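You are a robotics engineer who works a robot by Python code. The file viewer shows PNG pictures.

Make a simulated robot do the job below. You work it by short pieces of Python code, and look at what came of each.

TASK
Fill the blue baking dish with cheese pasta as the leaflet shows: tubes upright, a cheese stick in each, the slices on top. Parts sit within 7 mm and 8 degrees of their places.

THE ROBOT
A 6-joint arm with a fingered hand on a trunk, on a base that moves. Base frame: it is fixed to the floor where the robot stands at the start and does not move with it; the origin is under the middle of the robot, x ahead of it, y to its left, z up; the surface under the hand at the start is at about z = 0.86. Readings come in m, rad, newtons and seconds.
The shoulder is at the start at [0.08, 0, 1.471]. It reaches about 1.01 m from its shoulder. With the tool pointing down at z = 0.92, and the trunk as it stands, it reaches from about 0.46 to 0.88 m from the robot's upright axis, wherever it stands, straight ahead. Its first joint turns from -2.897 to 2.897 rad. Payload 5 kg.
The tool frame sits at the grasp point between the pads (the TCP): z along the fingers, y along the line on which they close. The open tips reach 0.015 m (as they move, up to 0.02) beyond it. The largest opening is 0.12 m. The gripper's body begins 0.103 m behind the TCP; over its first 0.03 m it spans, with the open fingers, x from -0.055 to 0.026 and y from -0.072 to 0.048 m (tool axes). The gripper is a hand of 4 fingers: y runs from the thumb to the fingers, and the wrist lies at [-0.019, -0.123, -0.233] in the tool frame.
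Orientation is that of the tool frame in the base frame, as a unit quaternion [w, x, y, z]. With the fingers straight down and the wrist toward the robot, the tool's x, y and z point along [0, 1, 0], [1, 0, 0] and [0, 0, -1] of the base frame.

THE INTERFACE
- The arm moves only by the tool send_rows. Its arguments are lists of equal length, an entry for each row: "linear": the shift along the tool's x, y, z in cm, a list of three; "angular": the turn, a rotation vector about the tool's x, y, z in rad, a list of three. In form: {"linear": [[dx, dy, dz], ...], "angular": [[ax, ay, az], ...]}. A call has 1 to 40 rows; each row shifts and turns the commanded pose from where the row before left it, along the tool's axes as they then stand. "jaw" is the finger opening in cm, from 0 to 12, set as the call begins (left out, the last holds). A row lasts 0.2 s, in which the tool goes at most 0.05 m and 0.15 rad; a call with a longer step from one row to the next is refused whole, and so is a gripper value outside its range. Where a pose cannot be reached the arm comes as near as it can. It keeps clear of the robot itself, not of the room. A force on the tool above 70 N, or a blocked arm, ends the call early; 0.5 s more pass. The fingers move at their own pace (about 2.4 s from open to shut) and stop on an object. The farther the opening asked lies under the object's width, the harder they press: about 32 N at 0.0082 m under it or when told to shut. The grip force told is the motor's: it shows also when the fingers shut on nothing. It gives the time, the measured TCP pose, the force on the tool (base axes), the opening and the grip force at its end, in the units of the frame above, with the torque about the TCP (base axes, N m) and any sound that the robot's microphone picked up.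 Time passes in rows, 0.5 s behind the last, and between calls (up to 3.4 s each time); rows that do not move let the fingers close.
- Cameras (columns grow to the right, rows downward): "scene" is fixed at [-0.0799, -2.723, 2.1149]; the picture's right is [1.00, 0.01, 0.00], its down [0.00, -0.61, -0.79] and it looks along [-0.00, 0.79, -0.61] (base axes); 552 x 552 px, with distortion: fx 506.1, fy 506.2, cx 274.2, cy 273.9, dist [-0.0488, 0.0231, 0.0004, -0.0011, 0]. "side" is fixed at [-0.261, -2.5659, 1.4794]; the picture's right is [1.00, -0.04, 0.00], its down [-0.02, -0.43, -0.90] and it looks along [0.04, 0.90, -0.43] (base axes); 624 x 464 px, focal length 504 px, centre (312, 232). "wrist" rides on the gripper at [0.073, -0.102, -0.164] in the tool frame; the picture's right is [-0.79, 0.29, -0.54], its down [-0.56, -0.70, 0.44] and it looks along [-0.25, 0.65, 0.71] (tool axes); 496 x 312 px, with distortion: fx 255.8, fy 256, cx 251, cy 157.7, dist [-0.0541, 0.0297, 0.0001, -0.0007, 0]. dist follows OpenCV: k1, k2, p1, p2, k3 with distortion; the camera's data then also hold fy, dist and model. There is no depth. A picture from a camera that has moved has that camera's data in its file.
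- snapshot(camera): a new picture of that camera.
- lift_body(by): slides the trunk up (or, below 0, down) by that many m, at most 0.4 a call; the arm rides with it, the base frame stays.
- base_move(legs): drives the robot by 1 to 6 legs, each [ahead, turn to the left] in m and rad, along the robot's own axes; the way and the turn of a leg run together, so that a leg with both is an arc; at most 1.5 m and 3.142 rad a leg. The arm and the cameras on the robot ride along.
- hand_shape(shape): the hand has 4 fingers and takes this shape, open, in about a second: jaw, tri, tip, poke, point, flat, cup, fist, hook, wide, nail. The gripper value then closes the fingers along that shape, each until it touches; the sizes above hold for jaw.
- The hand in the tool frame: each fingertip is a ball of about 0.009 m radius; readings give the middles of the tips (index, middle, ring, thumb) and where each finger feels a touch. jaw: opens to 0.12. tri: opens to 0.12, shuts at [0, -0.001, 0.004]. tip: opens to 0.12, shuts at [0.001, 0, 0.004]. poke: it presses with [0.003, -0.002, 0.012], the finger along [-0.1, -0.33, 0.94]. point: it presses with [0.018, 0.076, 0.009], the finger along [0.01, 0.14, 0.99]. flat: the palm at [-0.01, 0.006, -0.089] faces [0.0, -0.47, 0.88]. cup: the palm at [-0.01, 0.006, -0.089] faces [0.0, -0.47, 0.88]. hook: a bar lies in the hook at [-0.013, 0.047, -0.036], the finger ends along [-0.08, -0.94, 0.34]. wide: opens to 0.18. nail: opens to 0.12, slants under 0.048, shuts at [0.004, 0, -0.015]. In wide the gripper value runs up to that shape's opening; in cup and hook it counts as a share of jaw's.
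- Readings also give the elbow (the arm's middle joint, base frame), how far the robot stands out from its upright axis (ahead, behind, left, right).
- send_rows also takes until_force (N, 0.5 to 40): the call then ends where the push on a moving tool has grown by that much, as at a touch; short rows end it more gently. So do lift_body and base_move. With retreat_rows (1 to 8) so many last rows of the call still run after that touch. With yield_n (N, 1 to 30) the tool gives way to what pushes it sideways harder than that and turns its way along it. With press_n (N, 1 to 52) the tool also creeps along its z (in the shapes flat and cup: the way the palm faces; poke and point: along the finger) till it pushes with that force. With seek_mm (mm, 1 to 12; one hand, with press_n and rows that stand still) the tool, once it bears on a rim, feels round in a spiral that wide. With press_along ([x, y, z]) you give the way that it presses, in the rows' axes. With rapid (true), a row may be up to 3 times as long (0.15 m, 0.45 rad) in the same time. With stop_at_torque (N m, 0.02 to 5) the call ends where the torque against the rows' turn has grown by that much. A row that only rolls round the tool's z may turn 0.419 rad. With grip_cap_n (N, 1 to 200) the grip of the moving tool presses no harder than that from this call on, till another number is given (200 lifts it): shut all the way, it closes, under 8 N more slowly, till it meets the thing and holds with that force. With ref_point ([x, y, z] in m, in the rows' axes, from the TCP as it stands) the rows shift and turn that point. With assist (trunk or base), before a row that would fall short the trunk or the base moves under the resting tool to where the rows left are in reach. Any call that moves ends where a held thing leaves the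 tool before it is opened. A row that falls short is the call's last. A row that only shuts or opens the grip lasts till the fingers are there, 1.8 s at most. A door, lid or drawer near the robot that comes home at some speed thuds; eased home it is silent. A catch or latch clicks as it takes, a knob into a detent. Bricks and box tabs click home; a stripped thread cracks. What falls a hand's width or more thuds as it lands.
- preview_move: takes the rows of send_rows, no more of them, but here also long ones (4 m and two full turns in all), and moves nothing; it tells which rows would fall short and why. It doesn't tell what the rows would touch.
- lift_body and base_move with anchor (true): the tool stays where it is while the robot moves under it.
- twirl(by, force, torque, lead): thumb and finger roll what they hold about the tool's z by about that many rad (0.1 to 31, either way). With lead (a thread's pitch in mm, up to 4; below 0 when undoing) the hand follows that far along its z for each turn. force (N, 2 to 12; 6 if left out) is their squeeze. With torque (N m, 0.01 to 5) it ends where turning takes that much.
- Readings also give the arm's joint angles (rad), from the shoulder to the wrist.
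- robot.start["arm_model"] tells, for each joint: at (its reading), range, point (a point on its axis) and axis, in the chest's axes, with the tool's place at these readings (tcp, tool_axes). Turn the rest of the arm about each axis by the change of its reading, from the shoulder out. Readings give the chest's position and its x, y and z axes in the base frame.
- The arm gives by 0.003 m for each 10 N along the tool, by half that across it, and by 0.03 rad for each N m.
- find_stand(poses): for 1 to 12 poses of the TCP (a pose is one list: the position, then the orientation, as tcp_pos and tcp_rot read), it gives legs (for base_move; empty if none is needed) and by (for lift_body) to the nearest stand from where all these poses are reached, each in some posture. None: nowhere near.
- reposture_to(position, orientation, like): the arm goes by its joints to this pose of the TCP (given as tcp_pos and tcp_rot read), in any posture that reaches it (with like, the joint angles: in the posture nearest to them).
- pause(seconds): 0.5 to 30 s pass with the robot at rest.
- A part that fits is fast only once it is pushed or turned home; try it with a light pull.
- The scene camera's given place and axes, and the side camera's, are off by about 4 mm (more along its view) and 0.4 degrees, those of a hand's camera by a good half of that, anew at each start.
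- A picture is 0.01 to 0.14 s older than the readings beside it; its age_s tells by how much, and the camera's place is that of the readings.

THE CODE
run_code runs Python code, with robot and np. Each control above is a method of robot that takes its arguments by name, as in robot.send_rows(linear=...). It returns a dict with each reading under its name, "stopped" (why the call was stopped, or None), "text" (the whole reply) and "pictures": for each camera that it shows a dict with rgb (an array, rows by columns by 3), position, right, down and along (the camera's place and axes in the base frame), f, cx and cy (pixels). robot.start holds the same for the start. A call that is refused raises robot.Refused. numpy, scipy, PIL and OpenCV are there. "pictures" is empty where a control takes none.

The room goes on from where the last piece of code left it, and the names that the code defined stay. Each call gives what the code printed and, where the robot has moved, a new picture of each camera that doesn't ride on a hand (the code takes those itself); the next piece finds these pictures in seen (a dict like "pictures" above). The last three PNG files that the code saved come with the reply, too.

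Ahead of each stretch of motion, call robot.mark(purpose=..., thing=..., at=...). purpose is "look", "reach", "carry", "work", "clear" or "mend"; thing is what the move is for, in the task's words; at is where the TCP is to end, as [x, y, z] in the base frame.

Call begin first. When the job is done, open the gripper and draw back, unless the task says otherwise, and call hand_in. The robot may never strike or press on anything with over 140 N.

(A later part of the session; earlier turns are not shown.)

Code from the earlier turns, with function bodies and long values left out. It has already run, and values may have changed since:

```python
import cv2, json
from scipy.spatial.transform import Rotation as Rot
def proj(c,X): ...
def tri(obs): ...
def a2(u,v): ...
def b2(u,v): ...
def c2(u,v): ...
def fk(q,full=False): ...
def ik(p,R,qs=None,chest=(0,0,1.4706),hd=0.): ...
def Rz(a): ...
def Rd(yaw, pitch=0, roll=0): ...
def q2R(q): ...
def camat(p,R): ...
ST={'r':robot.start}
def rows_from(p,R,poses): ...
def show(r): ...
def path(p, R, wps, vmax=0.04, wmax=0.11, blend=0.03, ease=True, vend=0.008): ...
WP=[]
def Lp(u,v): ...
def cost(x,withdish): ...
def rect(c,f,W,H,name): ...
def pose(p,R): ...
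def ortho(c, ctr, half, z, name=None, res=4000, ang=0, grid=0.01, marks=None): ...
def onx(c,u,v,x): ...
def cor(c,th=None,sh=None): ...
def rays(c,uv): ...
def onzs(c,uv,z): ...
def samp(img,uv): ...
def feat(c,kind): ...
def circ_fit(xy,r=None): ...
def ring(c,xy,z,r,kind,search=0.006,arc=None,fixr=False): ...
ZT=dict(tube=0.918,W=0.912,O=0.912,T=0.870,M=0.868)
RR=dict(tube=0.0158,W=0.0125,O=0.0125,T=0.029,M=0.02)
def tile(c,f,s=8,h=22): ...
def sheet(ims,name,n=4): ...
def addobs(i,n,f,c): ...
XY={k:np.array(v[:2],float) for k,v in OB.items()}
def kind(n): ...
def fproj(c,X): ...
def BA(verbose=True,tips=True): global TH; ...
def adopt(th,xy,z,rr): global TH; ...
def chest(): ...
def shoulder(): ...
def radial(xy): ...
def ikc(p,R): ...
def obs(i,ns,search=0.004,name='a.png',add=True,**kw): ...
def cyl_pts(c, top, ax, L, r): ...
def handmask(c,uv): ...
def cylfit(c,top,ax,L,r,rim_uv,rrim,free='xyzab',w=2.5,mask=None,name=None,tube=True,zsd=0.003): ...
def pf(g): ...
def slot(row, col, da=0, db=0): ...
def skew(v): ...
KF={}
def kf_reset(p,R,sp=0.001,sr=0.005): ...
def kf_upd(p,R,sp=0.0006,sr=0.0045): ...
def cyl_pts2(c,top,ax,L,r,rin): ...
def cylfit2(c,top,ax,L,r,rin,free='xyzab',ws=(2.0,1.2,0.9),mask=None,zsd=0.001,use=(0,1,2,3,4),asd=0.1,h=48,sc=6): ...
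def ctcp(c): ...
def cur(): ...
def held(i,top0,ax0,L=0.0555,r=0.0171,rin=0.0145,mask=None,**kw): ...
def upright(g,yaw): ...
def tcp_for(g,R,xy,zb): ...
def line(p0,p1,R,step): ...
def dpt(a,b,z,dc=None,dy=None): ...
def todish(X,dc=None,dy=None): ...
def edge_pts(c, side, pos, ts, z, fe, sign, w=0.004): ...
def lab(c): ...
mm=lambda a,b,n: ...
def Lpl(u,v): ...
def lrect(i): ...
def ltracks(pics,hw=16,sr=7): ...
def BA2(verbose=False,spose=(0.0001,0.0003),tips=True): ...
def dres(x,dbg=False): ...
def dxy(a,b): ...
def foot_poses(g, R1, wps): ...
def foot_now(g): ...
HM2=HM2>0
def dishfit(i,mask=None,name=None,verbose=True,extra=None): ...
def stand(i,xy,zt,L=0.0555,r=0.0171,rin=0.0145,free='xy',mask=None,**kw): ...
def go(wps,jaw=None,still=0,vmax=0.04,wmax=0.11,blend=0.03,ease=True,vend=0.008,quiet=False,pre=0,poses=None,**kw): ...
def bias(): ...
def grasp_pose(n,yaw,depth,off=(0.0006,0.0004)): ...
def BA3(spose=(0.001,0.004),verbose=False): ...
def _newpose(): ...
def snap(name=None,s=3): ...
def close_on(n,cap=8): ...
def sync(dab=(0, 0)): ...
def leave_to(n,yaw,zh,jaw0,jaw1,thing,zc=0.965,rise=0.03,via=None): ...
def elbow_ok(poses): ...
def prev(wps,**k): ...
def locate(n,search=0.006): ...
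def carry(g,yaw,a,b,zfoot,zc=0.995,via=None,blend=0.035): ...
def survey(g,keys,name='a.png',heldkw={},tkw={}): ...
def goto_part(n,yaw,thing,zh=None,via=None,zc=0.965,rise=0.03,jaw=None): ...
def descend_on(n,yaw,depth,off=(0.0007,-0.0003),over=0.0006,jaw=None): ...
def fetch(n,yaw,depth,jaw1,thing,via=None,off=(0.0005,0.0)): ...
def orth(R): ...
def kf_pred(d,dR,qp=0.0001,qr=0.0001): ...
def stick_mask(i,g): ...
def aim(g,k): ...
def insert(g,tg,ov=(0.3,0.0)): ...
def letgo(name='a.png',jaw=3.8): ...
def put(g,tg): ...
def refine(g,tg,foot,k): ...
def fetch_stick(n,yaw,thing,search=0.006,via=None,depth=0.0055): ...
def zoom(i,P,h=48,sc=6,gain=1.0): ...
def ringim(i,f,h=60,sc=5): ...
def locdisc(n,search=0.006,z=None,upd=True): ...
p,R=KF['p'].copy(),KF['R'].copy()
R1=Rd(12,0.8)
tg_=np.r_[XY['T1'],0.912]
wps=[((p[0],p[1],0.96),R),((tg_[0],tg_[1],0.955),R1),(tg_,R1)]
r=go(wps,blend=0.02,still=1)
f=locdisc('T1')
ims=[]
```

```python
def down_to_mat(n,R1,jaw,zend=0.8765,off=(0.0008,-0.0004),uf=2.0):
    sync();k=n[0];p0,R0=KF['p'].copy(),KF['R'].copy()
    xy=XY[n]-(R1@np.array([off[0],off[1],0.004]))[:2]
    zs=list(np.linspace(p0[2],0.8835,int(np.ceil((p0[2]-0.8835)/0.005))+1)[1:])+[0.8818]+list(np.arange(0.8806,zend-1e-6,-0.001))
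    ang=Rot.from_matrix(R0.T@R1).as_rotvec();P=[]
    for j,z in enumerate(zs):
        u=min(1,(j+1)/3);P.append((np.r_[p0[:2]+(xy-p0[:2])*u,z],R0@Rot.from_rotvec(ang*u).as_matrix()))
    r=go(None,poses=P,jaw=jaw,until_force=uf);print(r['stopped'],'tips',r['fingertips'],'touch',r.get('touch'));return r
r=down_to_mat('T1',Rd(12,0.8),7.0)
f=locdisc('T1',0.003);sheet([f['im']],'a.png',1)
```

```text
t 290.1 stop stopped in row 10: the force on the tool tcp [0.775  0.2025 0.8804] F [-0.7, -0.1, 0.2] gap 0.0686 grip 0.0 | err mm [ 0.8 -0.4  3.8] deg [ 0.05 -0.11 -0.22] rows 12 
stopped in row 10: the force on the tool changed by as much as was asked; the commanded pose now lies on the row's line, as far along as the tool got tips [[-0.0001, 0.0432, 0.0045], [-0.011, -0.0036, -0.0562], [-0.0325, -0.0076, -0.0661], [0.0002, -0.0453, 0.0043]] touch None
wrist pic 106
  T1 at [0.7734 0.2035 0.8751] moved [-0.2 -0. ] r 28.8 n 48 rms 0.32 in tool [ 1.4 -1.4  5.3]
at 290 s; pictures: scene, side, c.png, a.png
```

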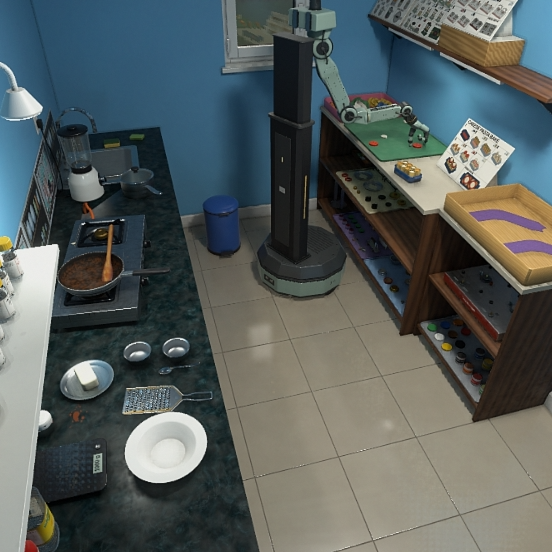

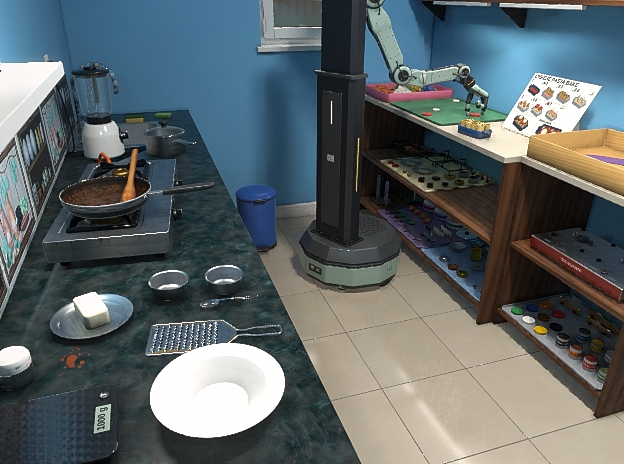

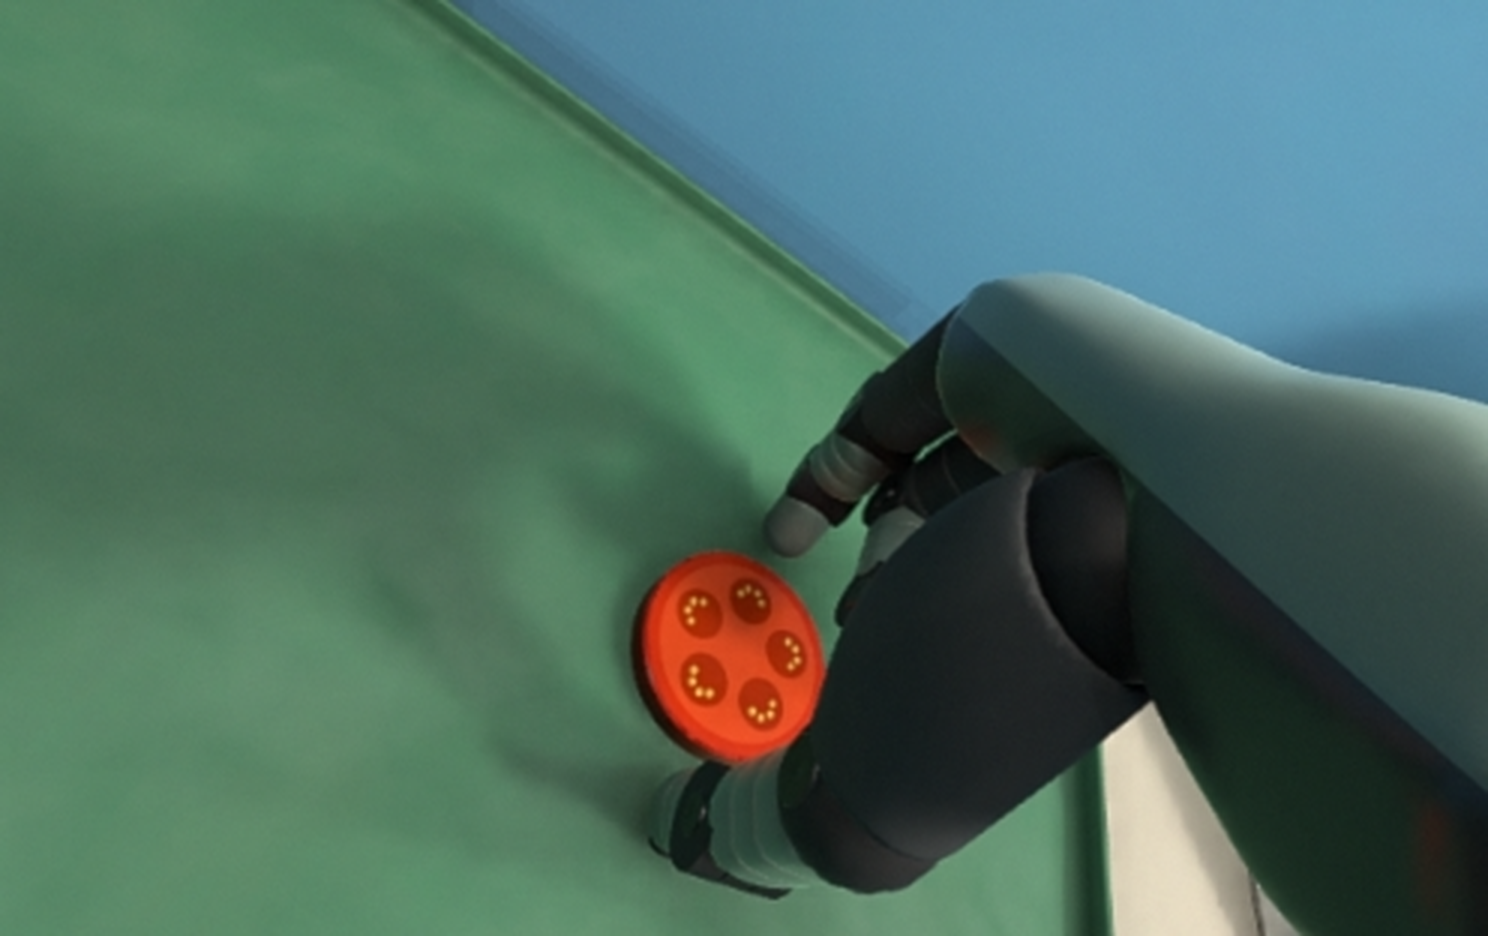

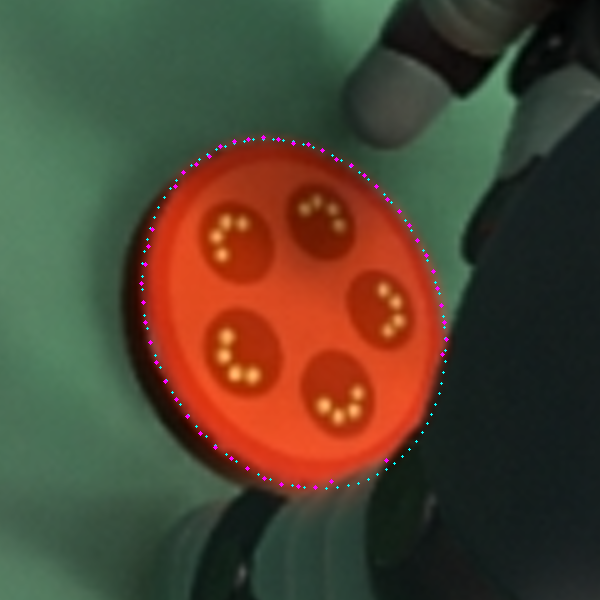

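```python
def pinch_flat(R1,cap=6,press=2.5,rows=2):
    r=go(None,poses=[(KF['p'].copy(),R1)]*rows,press_n=press);print(' tips',r['fingertips'],'touch',r.get('touch'))
    r=go([],still=1,jaw=0,grip_cap_n=cap,press_n=press);print(' tips',r['fingertips'],'touch',r.get('touch'));print(r['text'].split('\n')[0][:300])
    p,R=cur();kf_reset(p,R,0.0007,0.002);return r
r=pinch_flat(Rot.from_rotvec(np.radians(0.8)*KF['R'][:,0]*1).as_matrix()@KF['R'] if (Rot.from_rotvec(np.radians(0.8)*KF['R'][:,0]).as_matrix()@KF['R'])[2,1]<KF['R'][2,1] else Rot.from_rotvec(-np.radians(0.8)*KF['R'][:,0]).as_matrix()@KF['R'])
print(cur()[1])
f=locdisc('T1',0.004);sheet([f['im']],'a.png',1)
```

```text
t 290.7 stop  tcp [0.7741 0.2028 0.8804] F [-0.2, -0.2, 3.2] gap 0.0684 grip 0.0 | err mm [-0.9  0.4 -0. ] deg [-0.3   0.17 -0.27] rows 2 
 tips [[-0.0001, 0.0432, 0.0045], [-0.011, -0.0036, -0.0562], [-0.0325, -0.0076, -0.0661], [0.0002, -0.0453, 0.0043]] touch [[0.0041, 0.0478, 0.0148], None, None, None]
t 291.4 stop  tcp [0.7751 0.2026 0.8804] F [1.1, 0.6, 2.0] gap 0.0579 grip 0.1 | err mm [ 0.2  0.1 -0.1] deg [-0.34 -0.18 -0.12] rows 1 
 tips [[0.0009, 0.0386, 0.0051], [-0.011, -0.0036, -0.0562], [-0.0325, -0.0076, -0.0661], [0.0006, -0.038, 0.0034]] touch [[0.0027, 0.04, 0.0151], None, None, None]
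t: 291.4
[[-0.2056  0.9786  0.0033]
 [ 0.9786  0.2056 -0.0059]
 [-0.0064  0.0021 -1.    ]]
wrist pic 107
  T1 at [0.7748 0.2038 0.8751] moved [1.4 0.3] r 28.4 n 42 rms 0.34 in tool [ 1.3 -0.1  5.3]
at 291 s; pictures: scene, side, c.png, a.png
```

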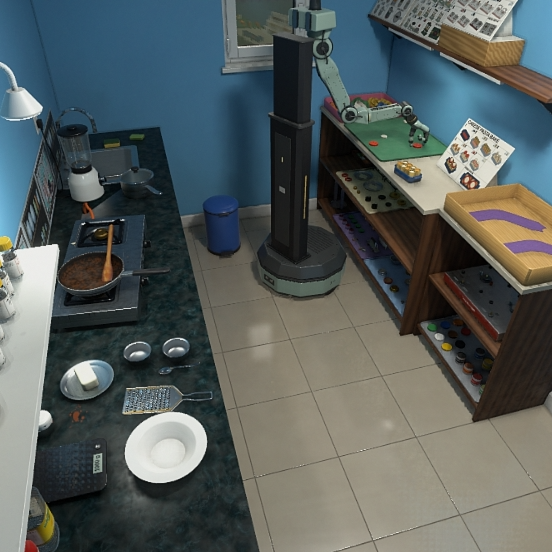

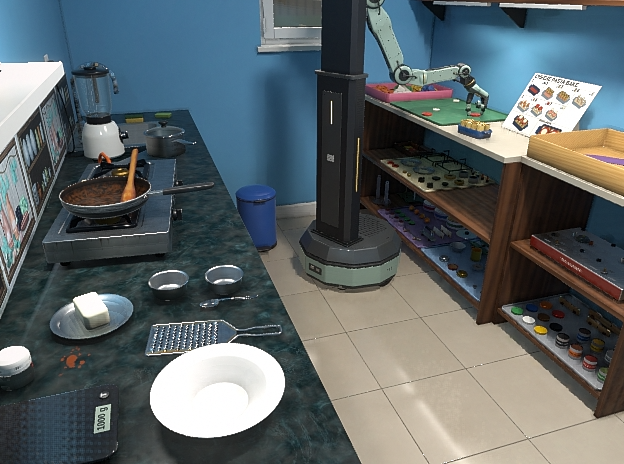

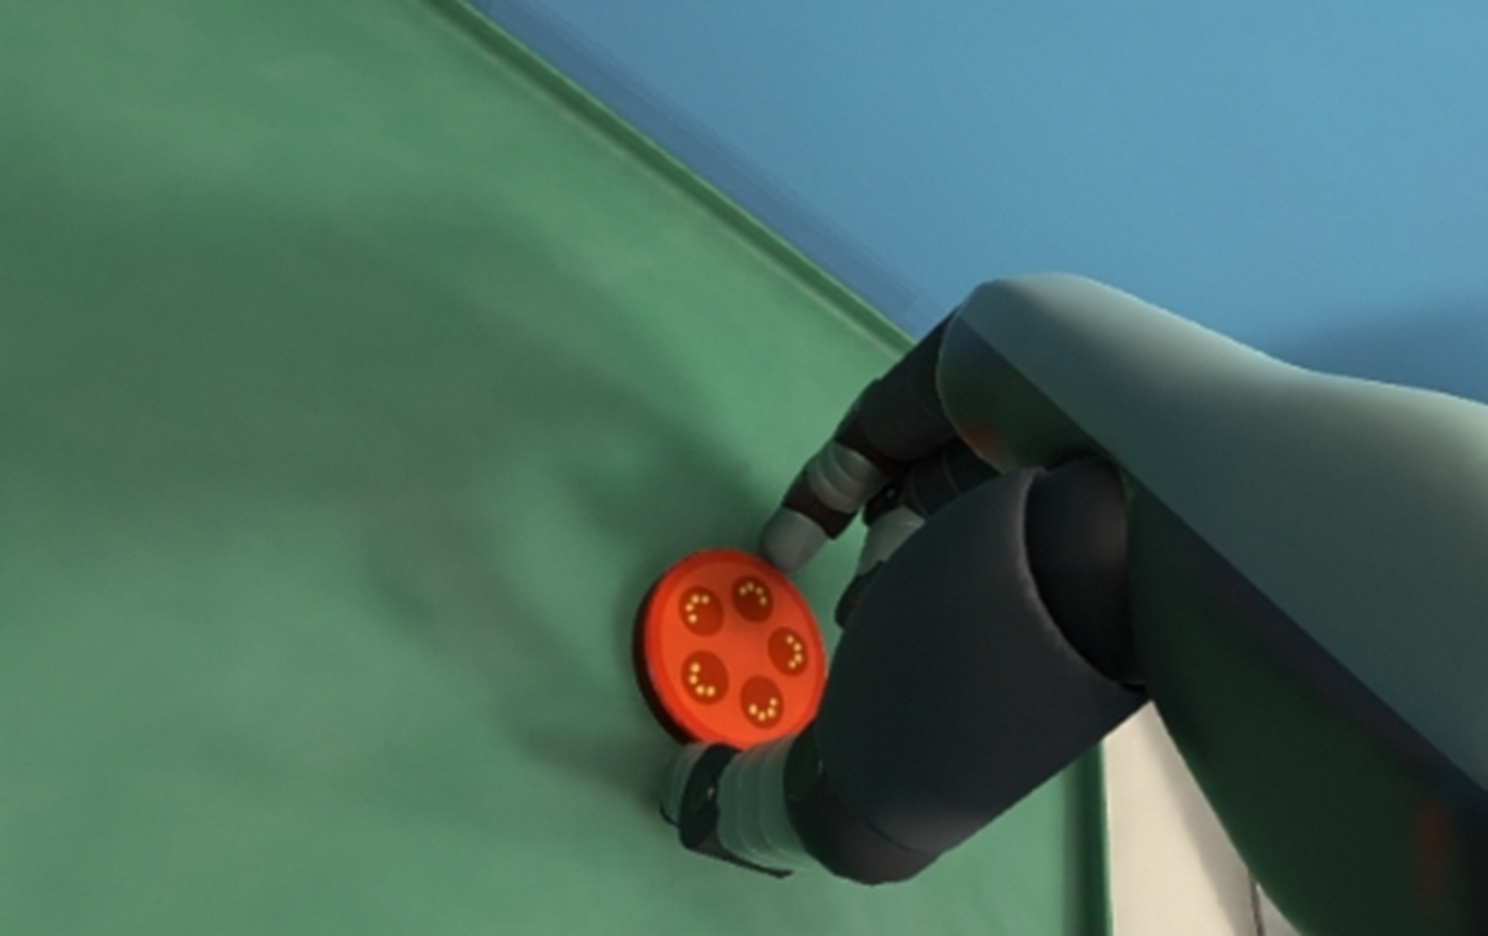

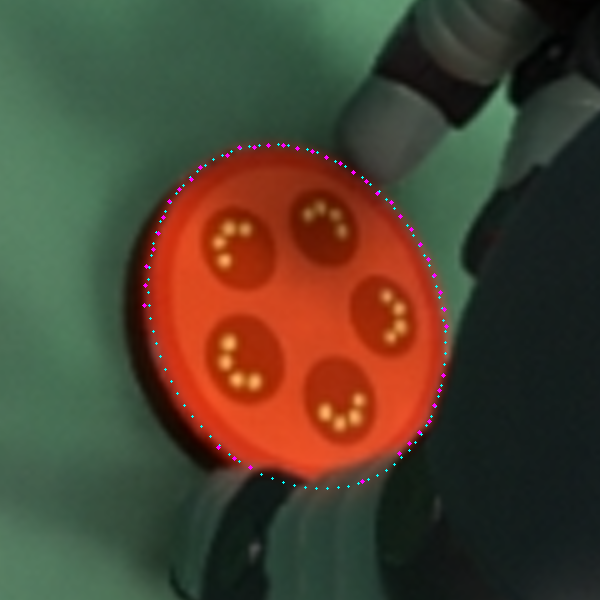

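```python
r=robot.snapshot(camera='wrist');print(r['text'][:1500])
f=locdisc('T1',0.004);sheet([f['im']],'a.png',1)
```

```text
taken
wrist pic 108
  T1 at [0.7747 0.2038 0.8751] moved [-0.1 -0.1] r 28.5 n 41 rms 0.33 in tool [ 1.3 -0.2  5.3]
at 291 s; pictures: c.png, a.png
```

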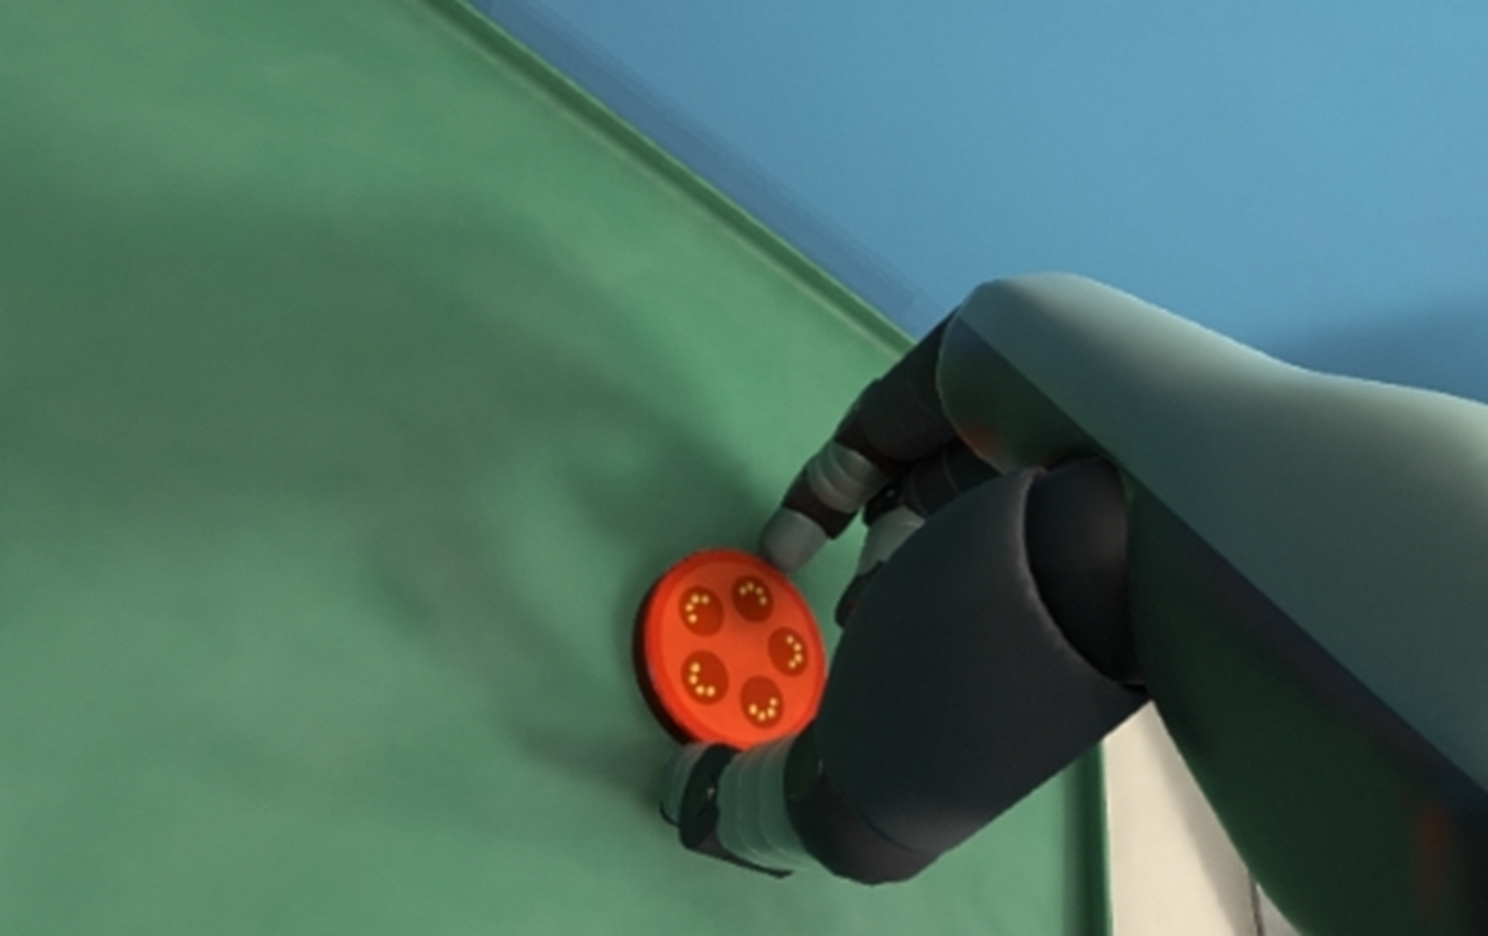

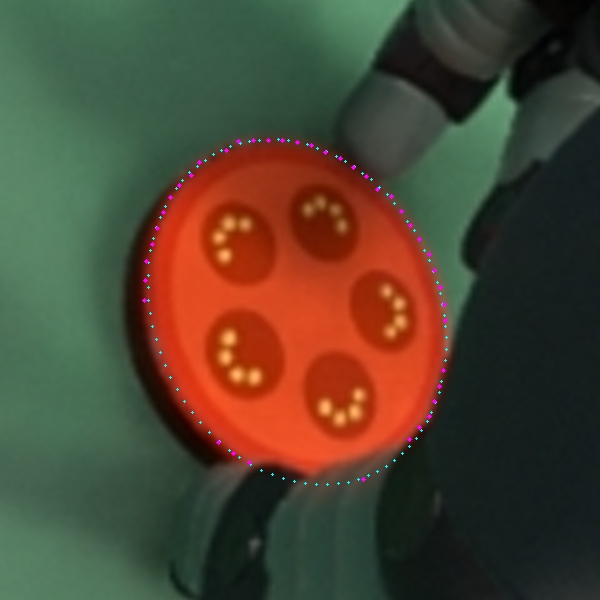

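```python
p,R=KF['p'].copy(),KF['R'].copy();piv=np.array([0.002,0.04,0.015])
cands=[Rot.from_rotvec(s*np.radians(0.8)*R[:,0]).as_matrix()@R for s in (1,-1)];R1=max(cands,key=lambda M:M[2,1])
p1=p+R@piv-R1@piv;print(np.round(1000*(p1-p),2))
r=go(None,poses=[(p1,R1)],still=2,jaw=0,grip_cap_n=6);print(' tips',r['fingertips'],'touch',r.get('touch'))
f=locdisc('T1',0.004);sheet([f['im']],'a.png',1)
```

```text
[-0.2  -0.05 -0.56]
t 292.5 stop  tcp [0.7741 0.2028 0.8807] F [-0.58, -0.45, 3.69] gap 0.0525 grip 4.6 | err mm [-0.9  0.2  0.9] deg [0.25 0.24 0.01] rows 3 
 tips [[-0.0001, 0.0344, 0.0045], [-0.0114, -0.0041, -0.0637], [-0.0327, -0.0082, -0.0727], [-0.0002, -0.036, 0.0026]] touch [[0.0002, 0.0286, 0.0075], None, None, [0.0021, -0.0349, 0.0108]]
wrist pic 109
  T1 at [0.7725 0.2039 0.8751] moved [-2.2  0.1] r 28.8 n 38 rms 0.35 in tool [ 1.4 -1.4  5.6]
at 293 s; pictures: scene, side, c.png, a.png
```

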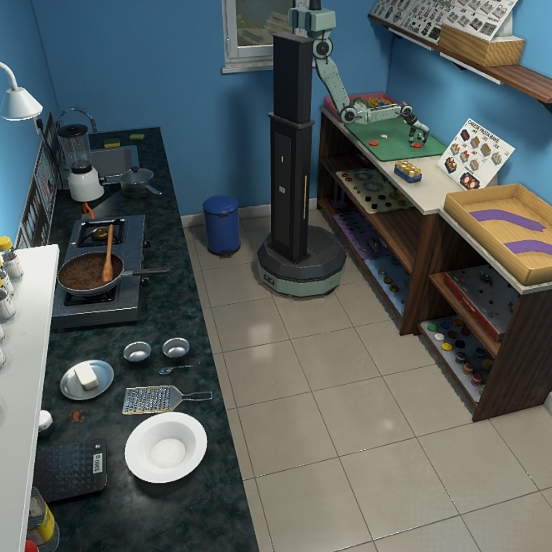

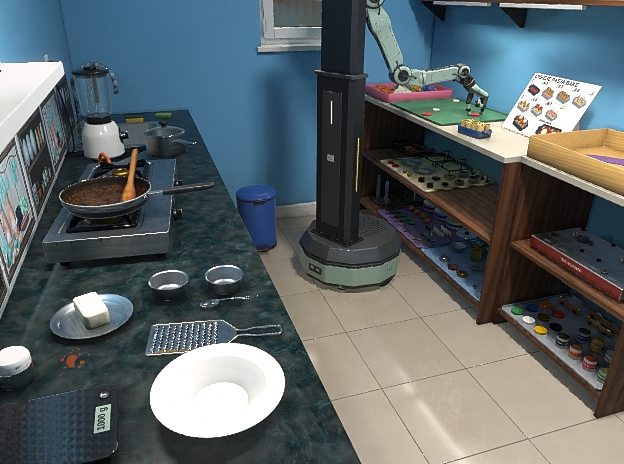

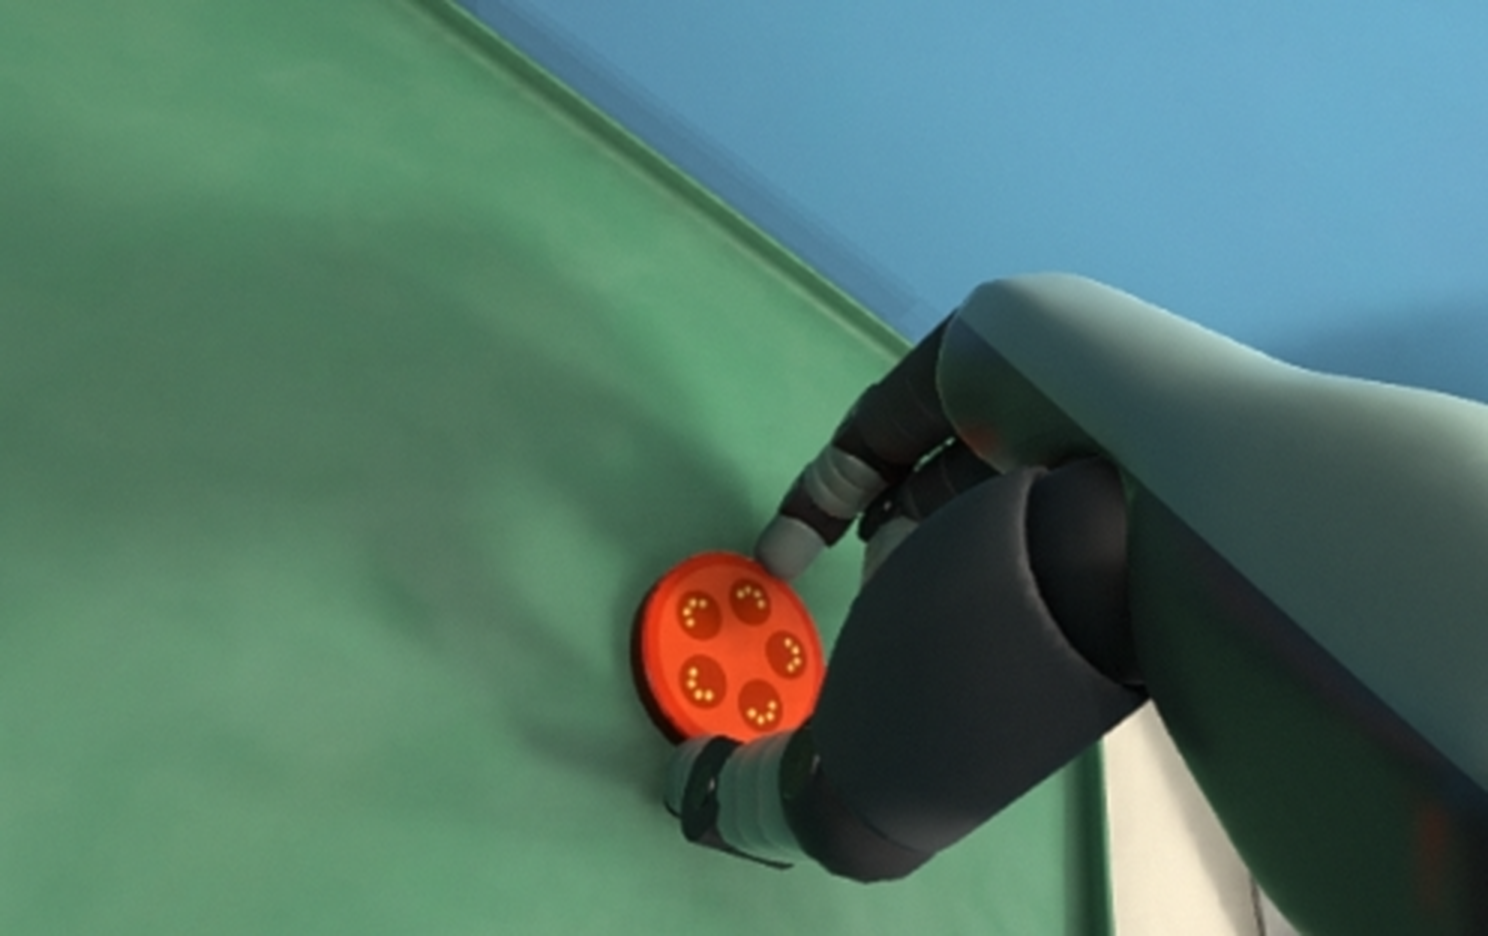

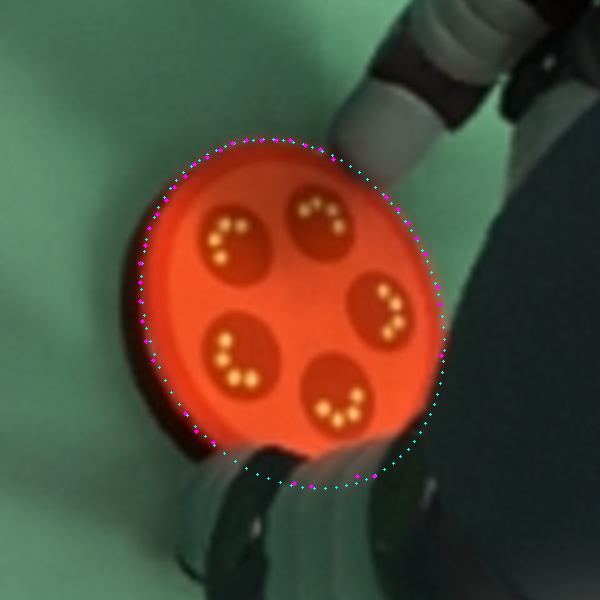

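```python
robot.mark(purpose='carry',thing='tomato slice',at=[*dxy(0,-36),0.938])
p,R=KF['p'].copy(),KF['R'].copy()
r=go(None,poses=[(p+[0,0,z],R) for z in (0.002,0.007,0.014)],still=1);print(r['stopped'],' tips',r['fingertips'],'touch',r.get('touch'))
c=snap('c.png');g=held(len(WP)-1,[0.0012,-0.001,0.0068],[0,0,1],L=0.0068,r=0.0289,rin=0,mask=HM2,ws=(2.5,1.5,0.9),zsd=0.002);sheet([g['im']],'a.png',1)
```

```text
t 293.6 stop  tcp [0.7747 0.2018 0.8931] F [0.6, 0.1, -0.4] gap 0.0522 grip 4.8 | err mm [-0.2 -0.8 -0.7] deg [ 0.23  0.08 -0.1 ] rows 4 
None  tips [[-0.0001, 0.0344, 0.0045], [-0.0107, -0.0033, -0.0647], [-0.0329, -0.0065, -0.0738], [-0.0002, -0.036, 0.0026]] touch [[-0.0002, 0.0277, 0.0068], None, None, [-0.0005, -0.0282, 0.008]]
wrist pic 110
 held: top [ 1.1 -1.5  6.8] bot [ 0.9 -1.5 13.6] tilt [-1.1  0.1] world bot [0.7733 0.2024 0.8794] [16, 0, 11, 7, 12] 0.14
at 294 s; pictures: scene, side, c.png, a.png
```

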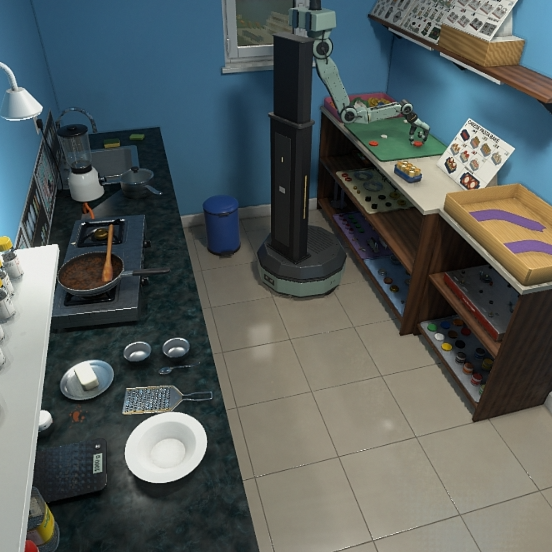

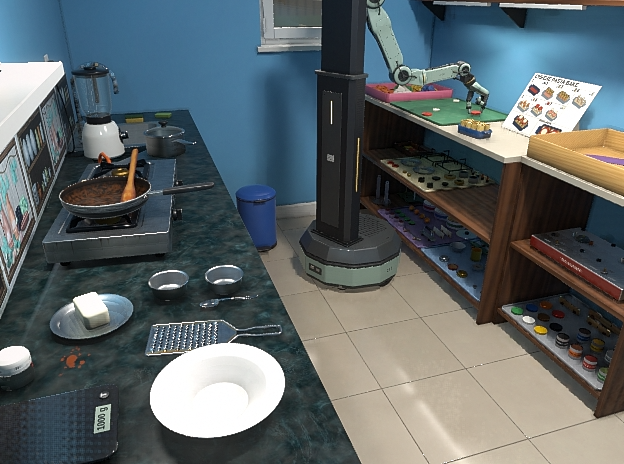

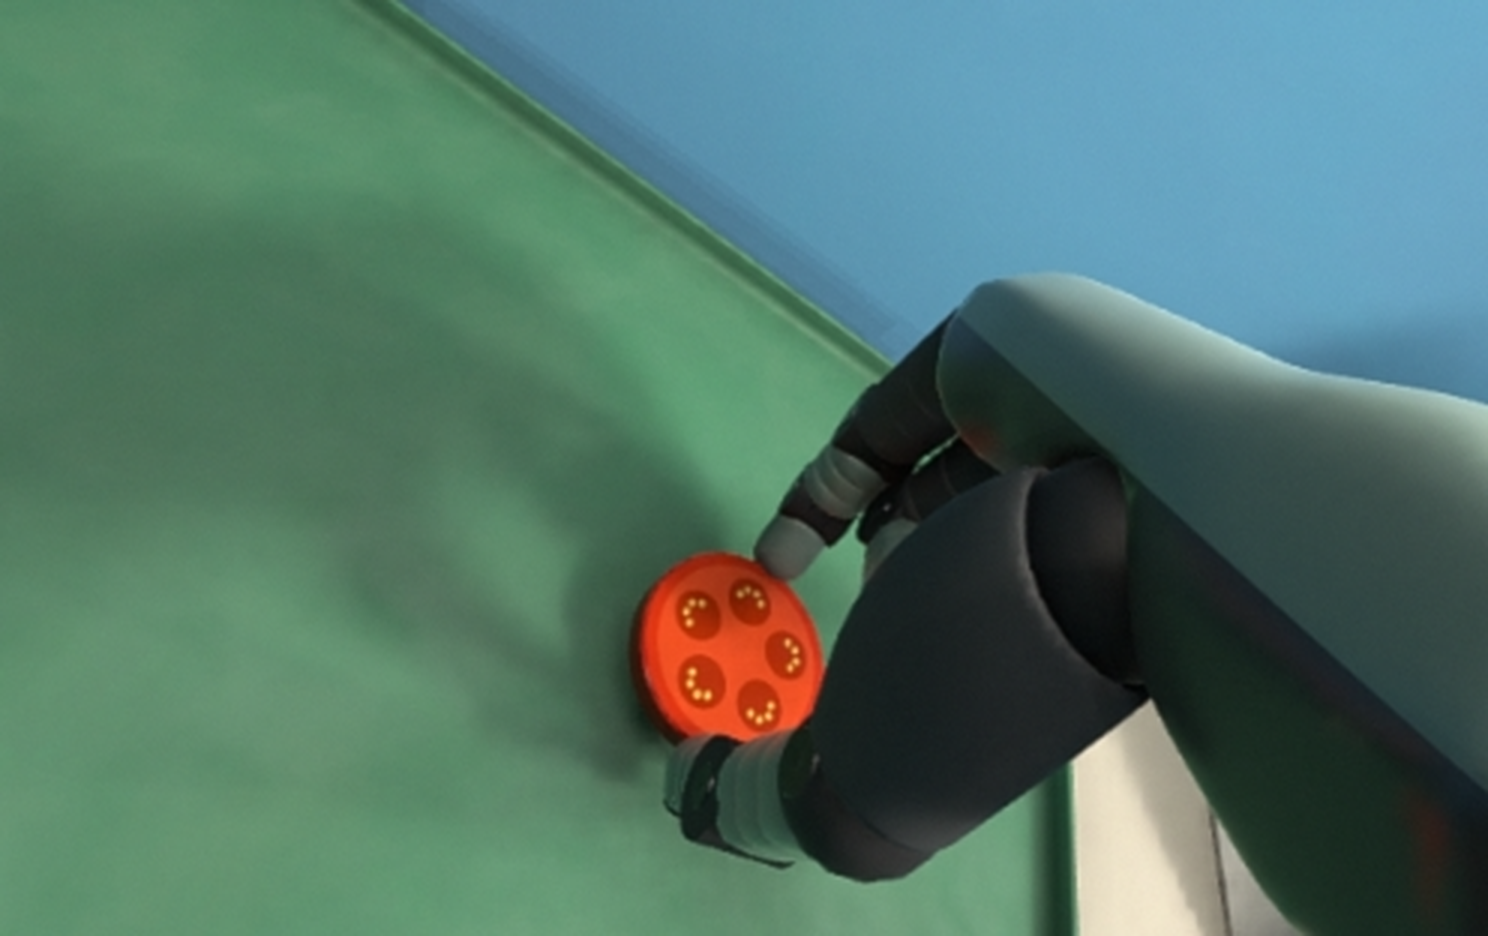

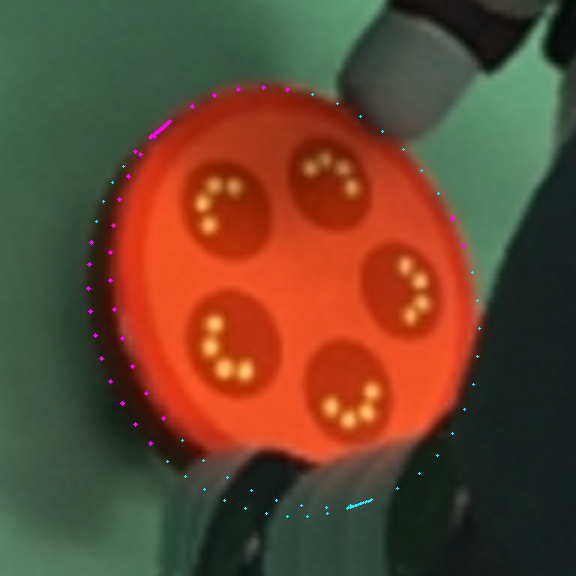

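```python
def shift_between(i,j,P,h=14):
    u=fproj(cor(WP[i]),P)[0];x,y=int(u[0]),int(u[1])
    A=cv2.cvtColor(WP[i]['rgb'],cv2.COLOR_RGB2GRAY).astype(np.float32);B=cv2.cvtColor(WP[j]['rgb'],cv2.COLOR_RGB2GRAY).astype(np.float32)
    W=np.array([[1,0,x-h],[0,1,y-h]],np.float32)
    cc,W=cv2.findTransformECC(A[y-h:y+h,x-h:x+h],B,W,cv2.MOTION_TRANSLATION,(3,100,1e-6),None,1)
    return np.round(W[:,2]-[x-h,y-h],2),round(cc,3)
Pc=np.r_[XY['T1'],0.8745];print(shift_between(109,110,Pc,20))
def flat_g(i,g,zmat=0.866):
    p,R=WP[i]['tcp'];ta=R.T@np.array([0,0,-1.]);tb=g['tt']+ta*((p[2]-zmat)-g['tt']@ta)
    return dict(tt=g['tt'].copy(),ta=ta,tb=tb)
gT=flat_g(109,g);print(gT)
def carry_flat(g,yaw,a,b,zfoot,zc,via=None,vmax=0.035):
    p,R=KF['p'].copy(),KF['R'].copy();R1=upright(g,yaw);p1=tcp_for(g,R1,dxy(a,b),zfoot)
    wps=[((p[0],p[1],zc),R)]+(via or [])+[((p1[0],p1[1],max(zc,p1[2]+0.004)),R1),(p1,R1)]
    assert prev(wps,blend=0.03,vmax=vmax)
    robot.mark(purpose='carry',thing=ST['thing'],at=[p1[0],p1[1],p1[2]-0.008])
    r=go(wps,still=1,blend=0.03,vmax=vmax);assert 'out of reach' not in r['text'];print(r['stopped'],' tips',r['fingertips'],'touch',r.get('touch'));return r,R1
s_,_=shift_between(109,110,Pc,20);assert np.linalg.norm(s_)<1.0
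r,R1=carry_flat(gT,25,0.3,-35.7,0.932,0.962)
c=snap('c.png');i=len(WP)-1;print(shift_between(109,i,Pc,20))
g=held(i,gT['tt'],gT['ta'],L=0.0068,r=0.0289,rin=0,mask=HM2,ws=(2.5,1.5,0.9),zsd=0.001);sheet([g['im']],'a.png',1)
print(foot_now(gT),1000*todish(g['bot'])[0])
```

```text
(array([-0.35,  0.01]), 0.989)
{'tt': array([ 0.0011, -0.0015,  0.0068]), 'ta': array([ 0.0014, -0.0129,  0.9999]), 'tb': array([ 0.0011, -0.0016,  0.0147])}
preview 19 every row is in reach elbow 0.094 ik 0.0
t 294.3 stop stopped in row 2: the held thing left th tcp [0.7737 0.2023 0.8939] F [1.0, -0.4, -1.0] gap 0.0324 grip 0.1 | err mm [127.4 436.3 -52.8] deg [  0.06  -0.19 -13.31] rows 20 
stopped in row 2: the held thing left the tool; the commanded pose is now the measured one  tips [[0.0007, 0.0254, 0.0051], [-0.0108, -0.0044, -0.055], [-0.0325, -0.0079, -0.0657], [0.0002, -0.0262, 0.0038]] touch None
wrist pic 111
(array([-2.03, -7.45]), 0.33)
 held: top [ 1.3 -1.2  6.8] bot [ 1.2 -1.3 13.6] tilt [-0.5 -0.7] world bot [0.7724 0.2033 0.8802] [0, 0, 6, 0, 2] 0.28
[299.8486 306.7084   0.8792] [300.1114 306.8283]
at 295 s; pictures: scene, side, c.png, a.png
```

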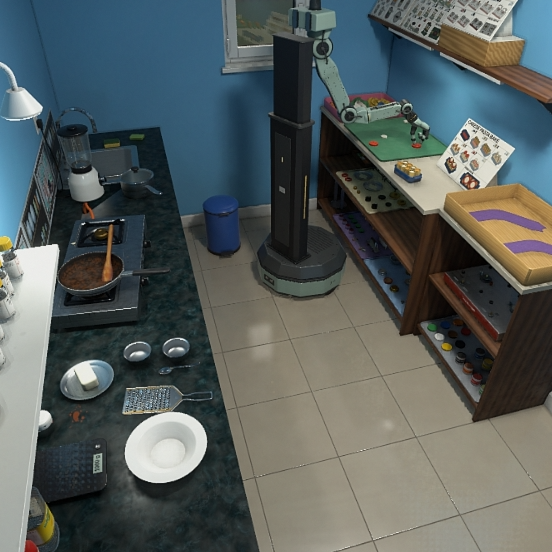

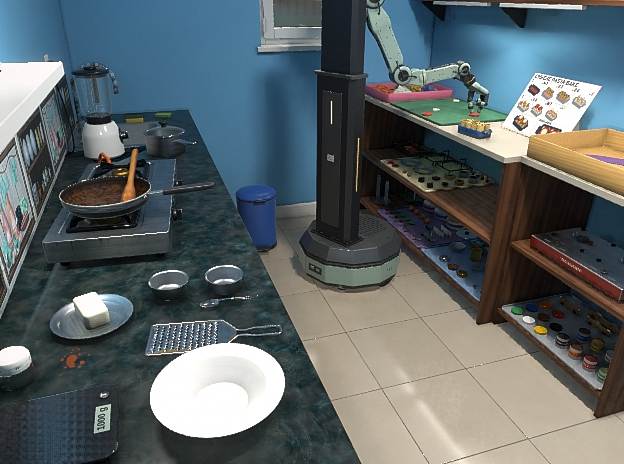

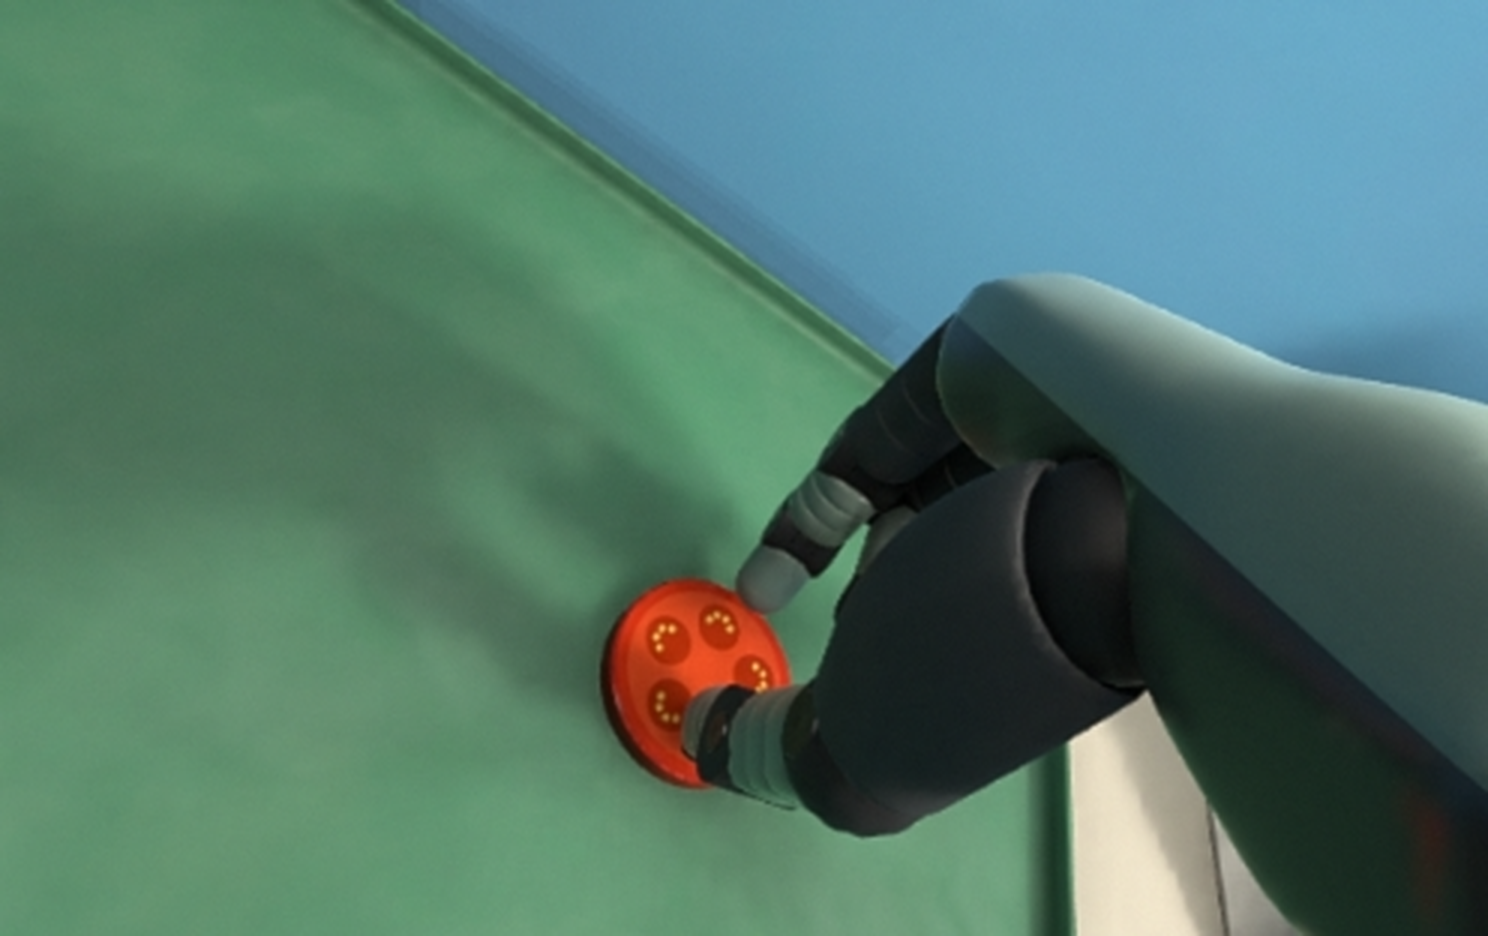

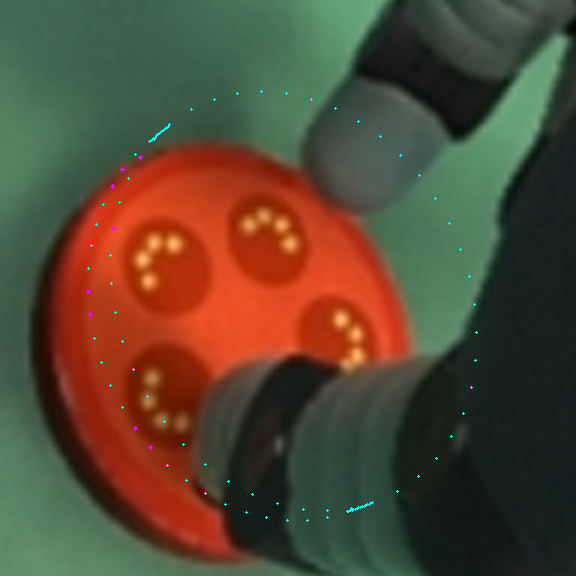

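```python
p,R=cur();kf_reset(p,R,0.0007,0.002)
f=ring(cor(WP[111]),XY['T1'],ZT['T'],RR['T'],'T',search=0.012);print(f['c'],f['r'],f['n'],f['rms'])
def zoomuv(i,u,v,h=32,sc=10,gam=0.7):
    c=WP[i];x0,y0=int(u)-h,int(v)-h
    im=cv2.warpAffine(c['rgb'],np.array([[sc,0,-x0*sc+sc/2-.5],[0,sc,-y0*sc+sc/2-.5]],float),(2*h*sc,2*h*sc),flags=cv2.INTER_CUBIC)
    im=(255*(im/255.)**gam).astype(np.uint8);p,R=c['tcp'];cc=cor(c)
    for t in (c['read']['fingertips'][0],c['read']['fingertips'][3]):
        a,b=fproj(cc,p+R@np.array(t))[0];d=np.linalg.norm(p+R@np.array(t)-cc['position'])
        cv2.circle(im,(int((a-x0+.5)*sc),int((b-y0+.5)*sc)),int(0.009/d*256*sc),(255,255,0),1);cv2.circle(im,(int((a-x0+.5)*sc),int((b-y0+.5)*sc)),3,(255,255,0),-1)
    for t in (c['read'].get('touch') or []):
        if t: a,b=fproj(cc,p+R@np.array(t))[0];cv2.circle(im,(int((a-x0+.5)*sc),int((b-y0+.5)*sc)),4,(255,0,255),-1)
    return im
sheet([zoomuv(110,243,262),zoomuv(106,240,270),zoomuv(104,245,252),zoomuv(110,270,175),zoomuv(107,270,172),zoomuv(104,268,180)],'a.png',3)
for i in (104,105,106,107,109,110,111,101,103): print(i,WP[i]['read']['fingertips'][0],WP[i]['read']['fingertips'][3],WP[i]['read'].get('touch'),WP[i]['read']['finger_gap'])
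```

```text
[0.7675 0.203  0.8751] 0.02890278049536013 42 0.00021471237667208858
104 [0.0008, 0.0287, 0.0046] [0.0001, -0.0295, 0.0037] None 0.0393
105 [0.0008, 0.0287, 0.0046] [0.0001, -0.0295, 0.0037] None 0.0393
106 [-0.0001, 0.0432, 0.0045] [0.0002, -0.0453, 0.0043] None 0.0686
107 [0.0009, 0.0386, 0.0051] [0.0006, -0.038, 0.0034] [[0.0027, 0.04, 0.0151], None, None, None] 0.0579
109 [-0.0001, 0.0344, 0.0045] [-0.0002, -0.036, 0.0026] [[0.0002, 0.0286, 0.0075], None, None, [0.0021, -0.0349, 0.0108]] 0.0525
110 [-0.0001, 0.0344, 0.0045] [-0.0002, -0.036, 0.0026] [[-0.0002, 0.0277, 0.0068], None, None, [-0.0005, -0.0282, 0.008]] 0.0522
111 [0.0007, 0.0254, 0.0051] [0.0002, -0.0262, 0.0038] None 0.0324
101 [0.0007, 0.0193, 0.0042] [-0.0006, -0.0198, 0.003] [[0.0021, 0.0123, 0.0044], None, None, [0.0003, -0.0119, 0.004]] 0.019
103 [0.002, 0.0187, 0.0053] [0.0017, -0.0189, 0.0039] [[0.0035, 0.013, 0.0051], None, None, [0.0022, -0.0116, 0.0041]] 0.0183
at 295 s; pictures: a.png
```

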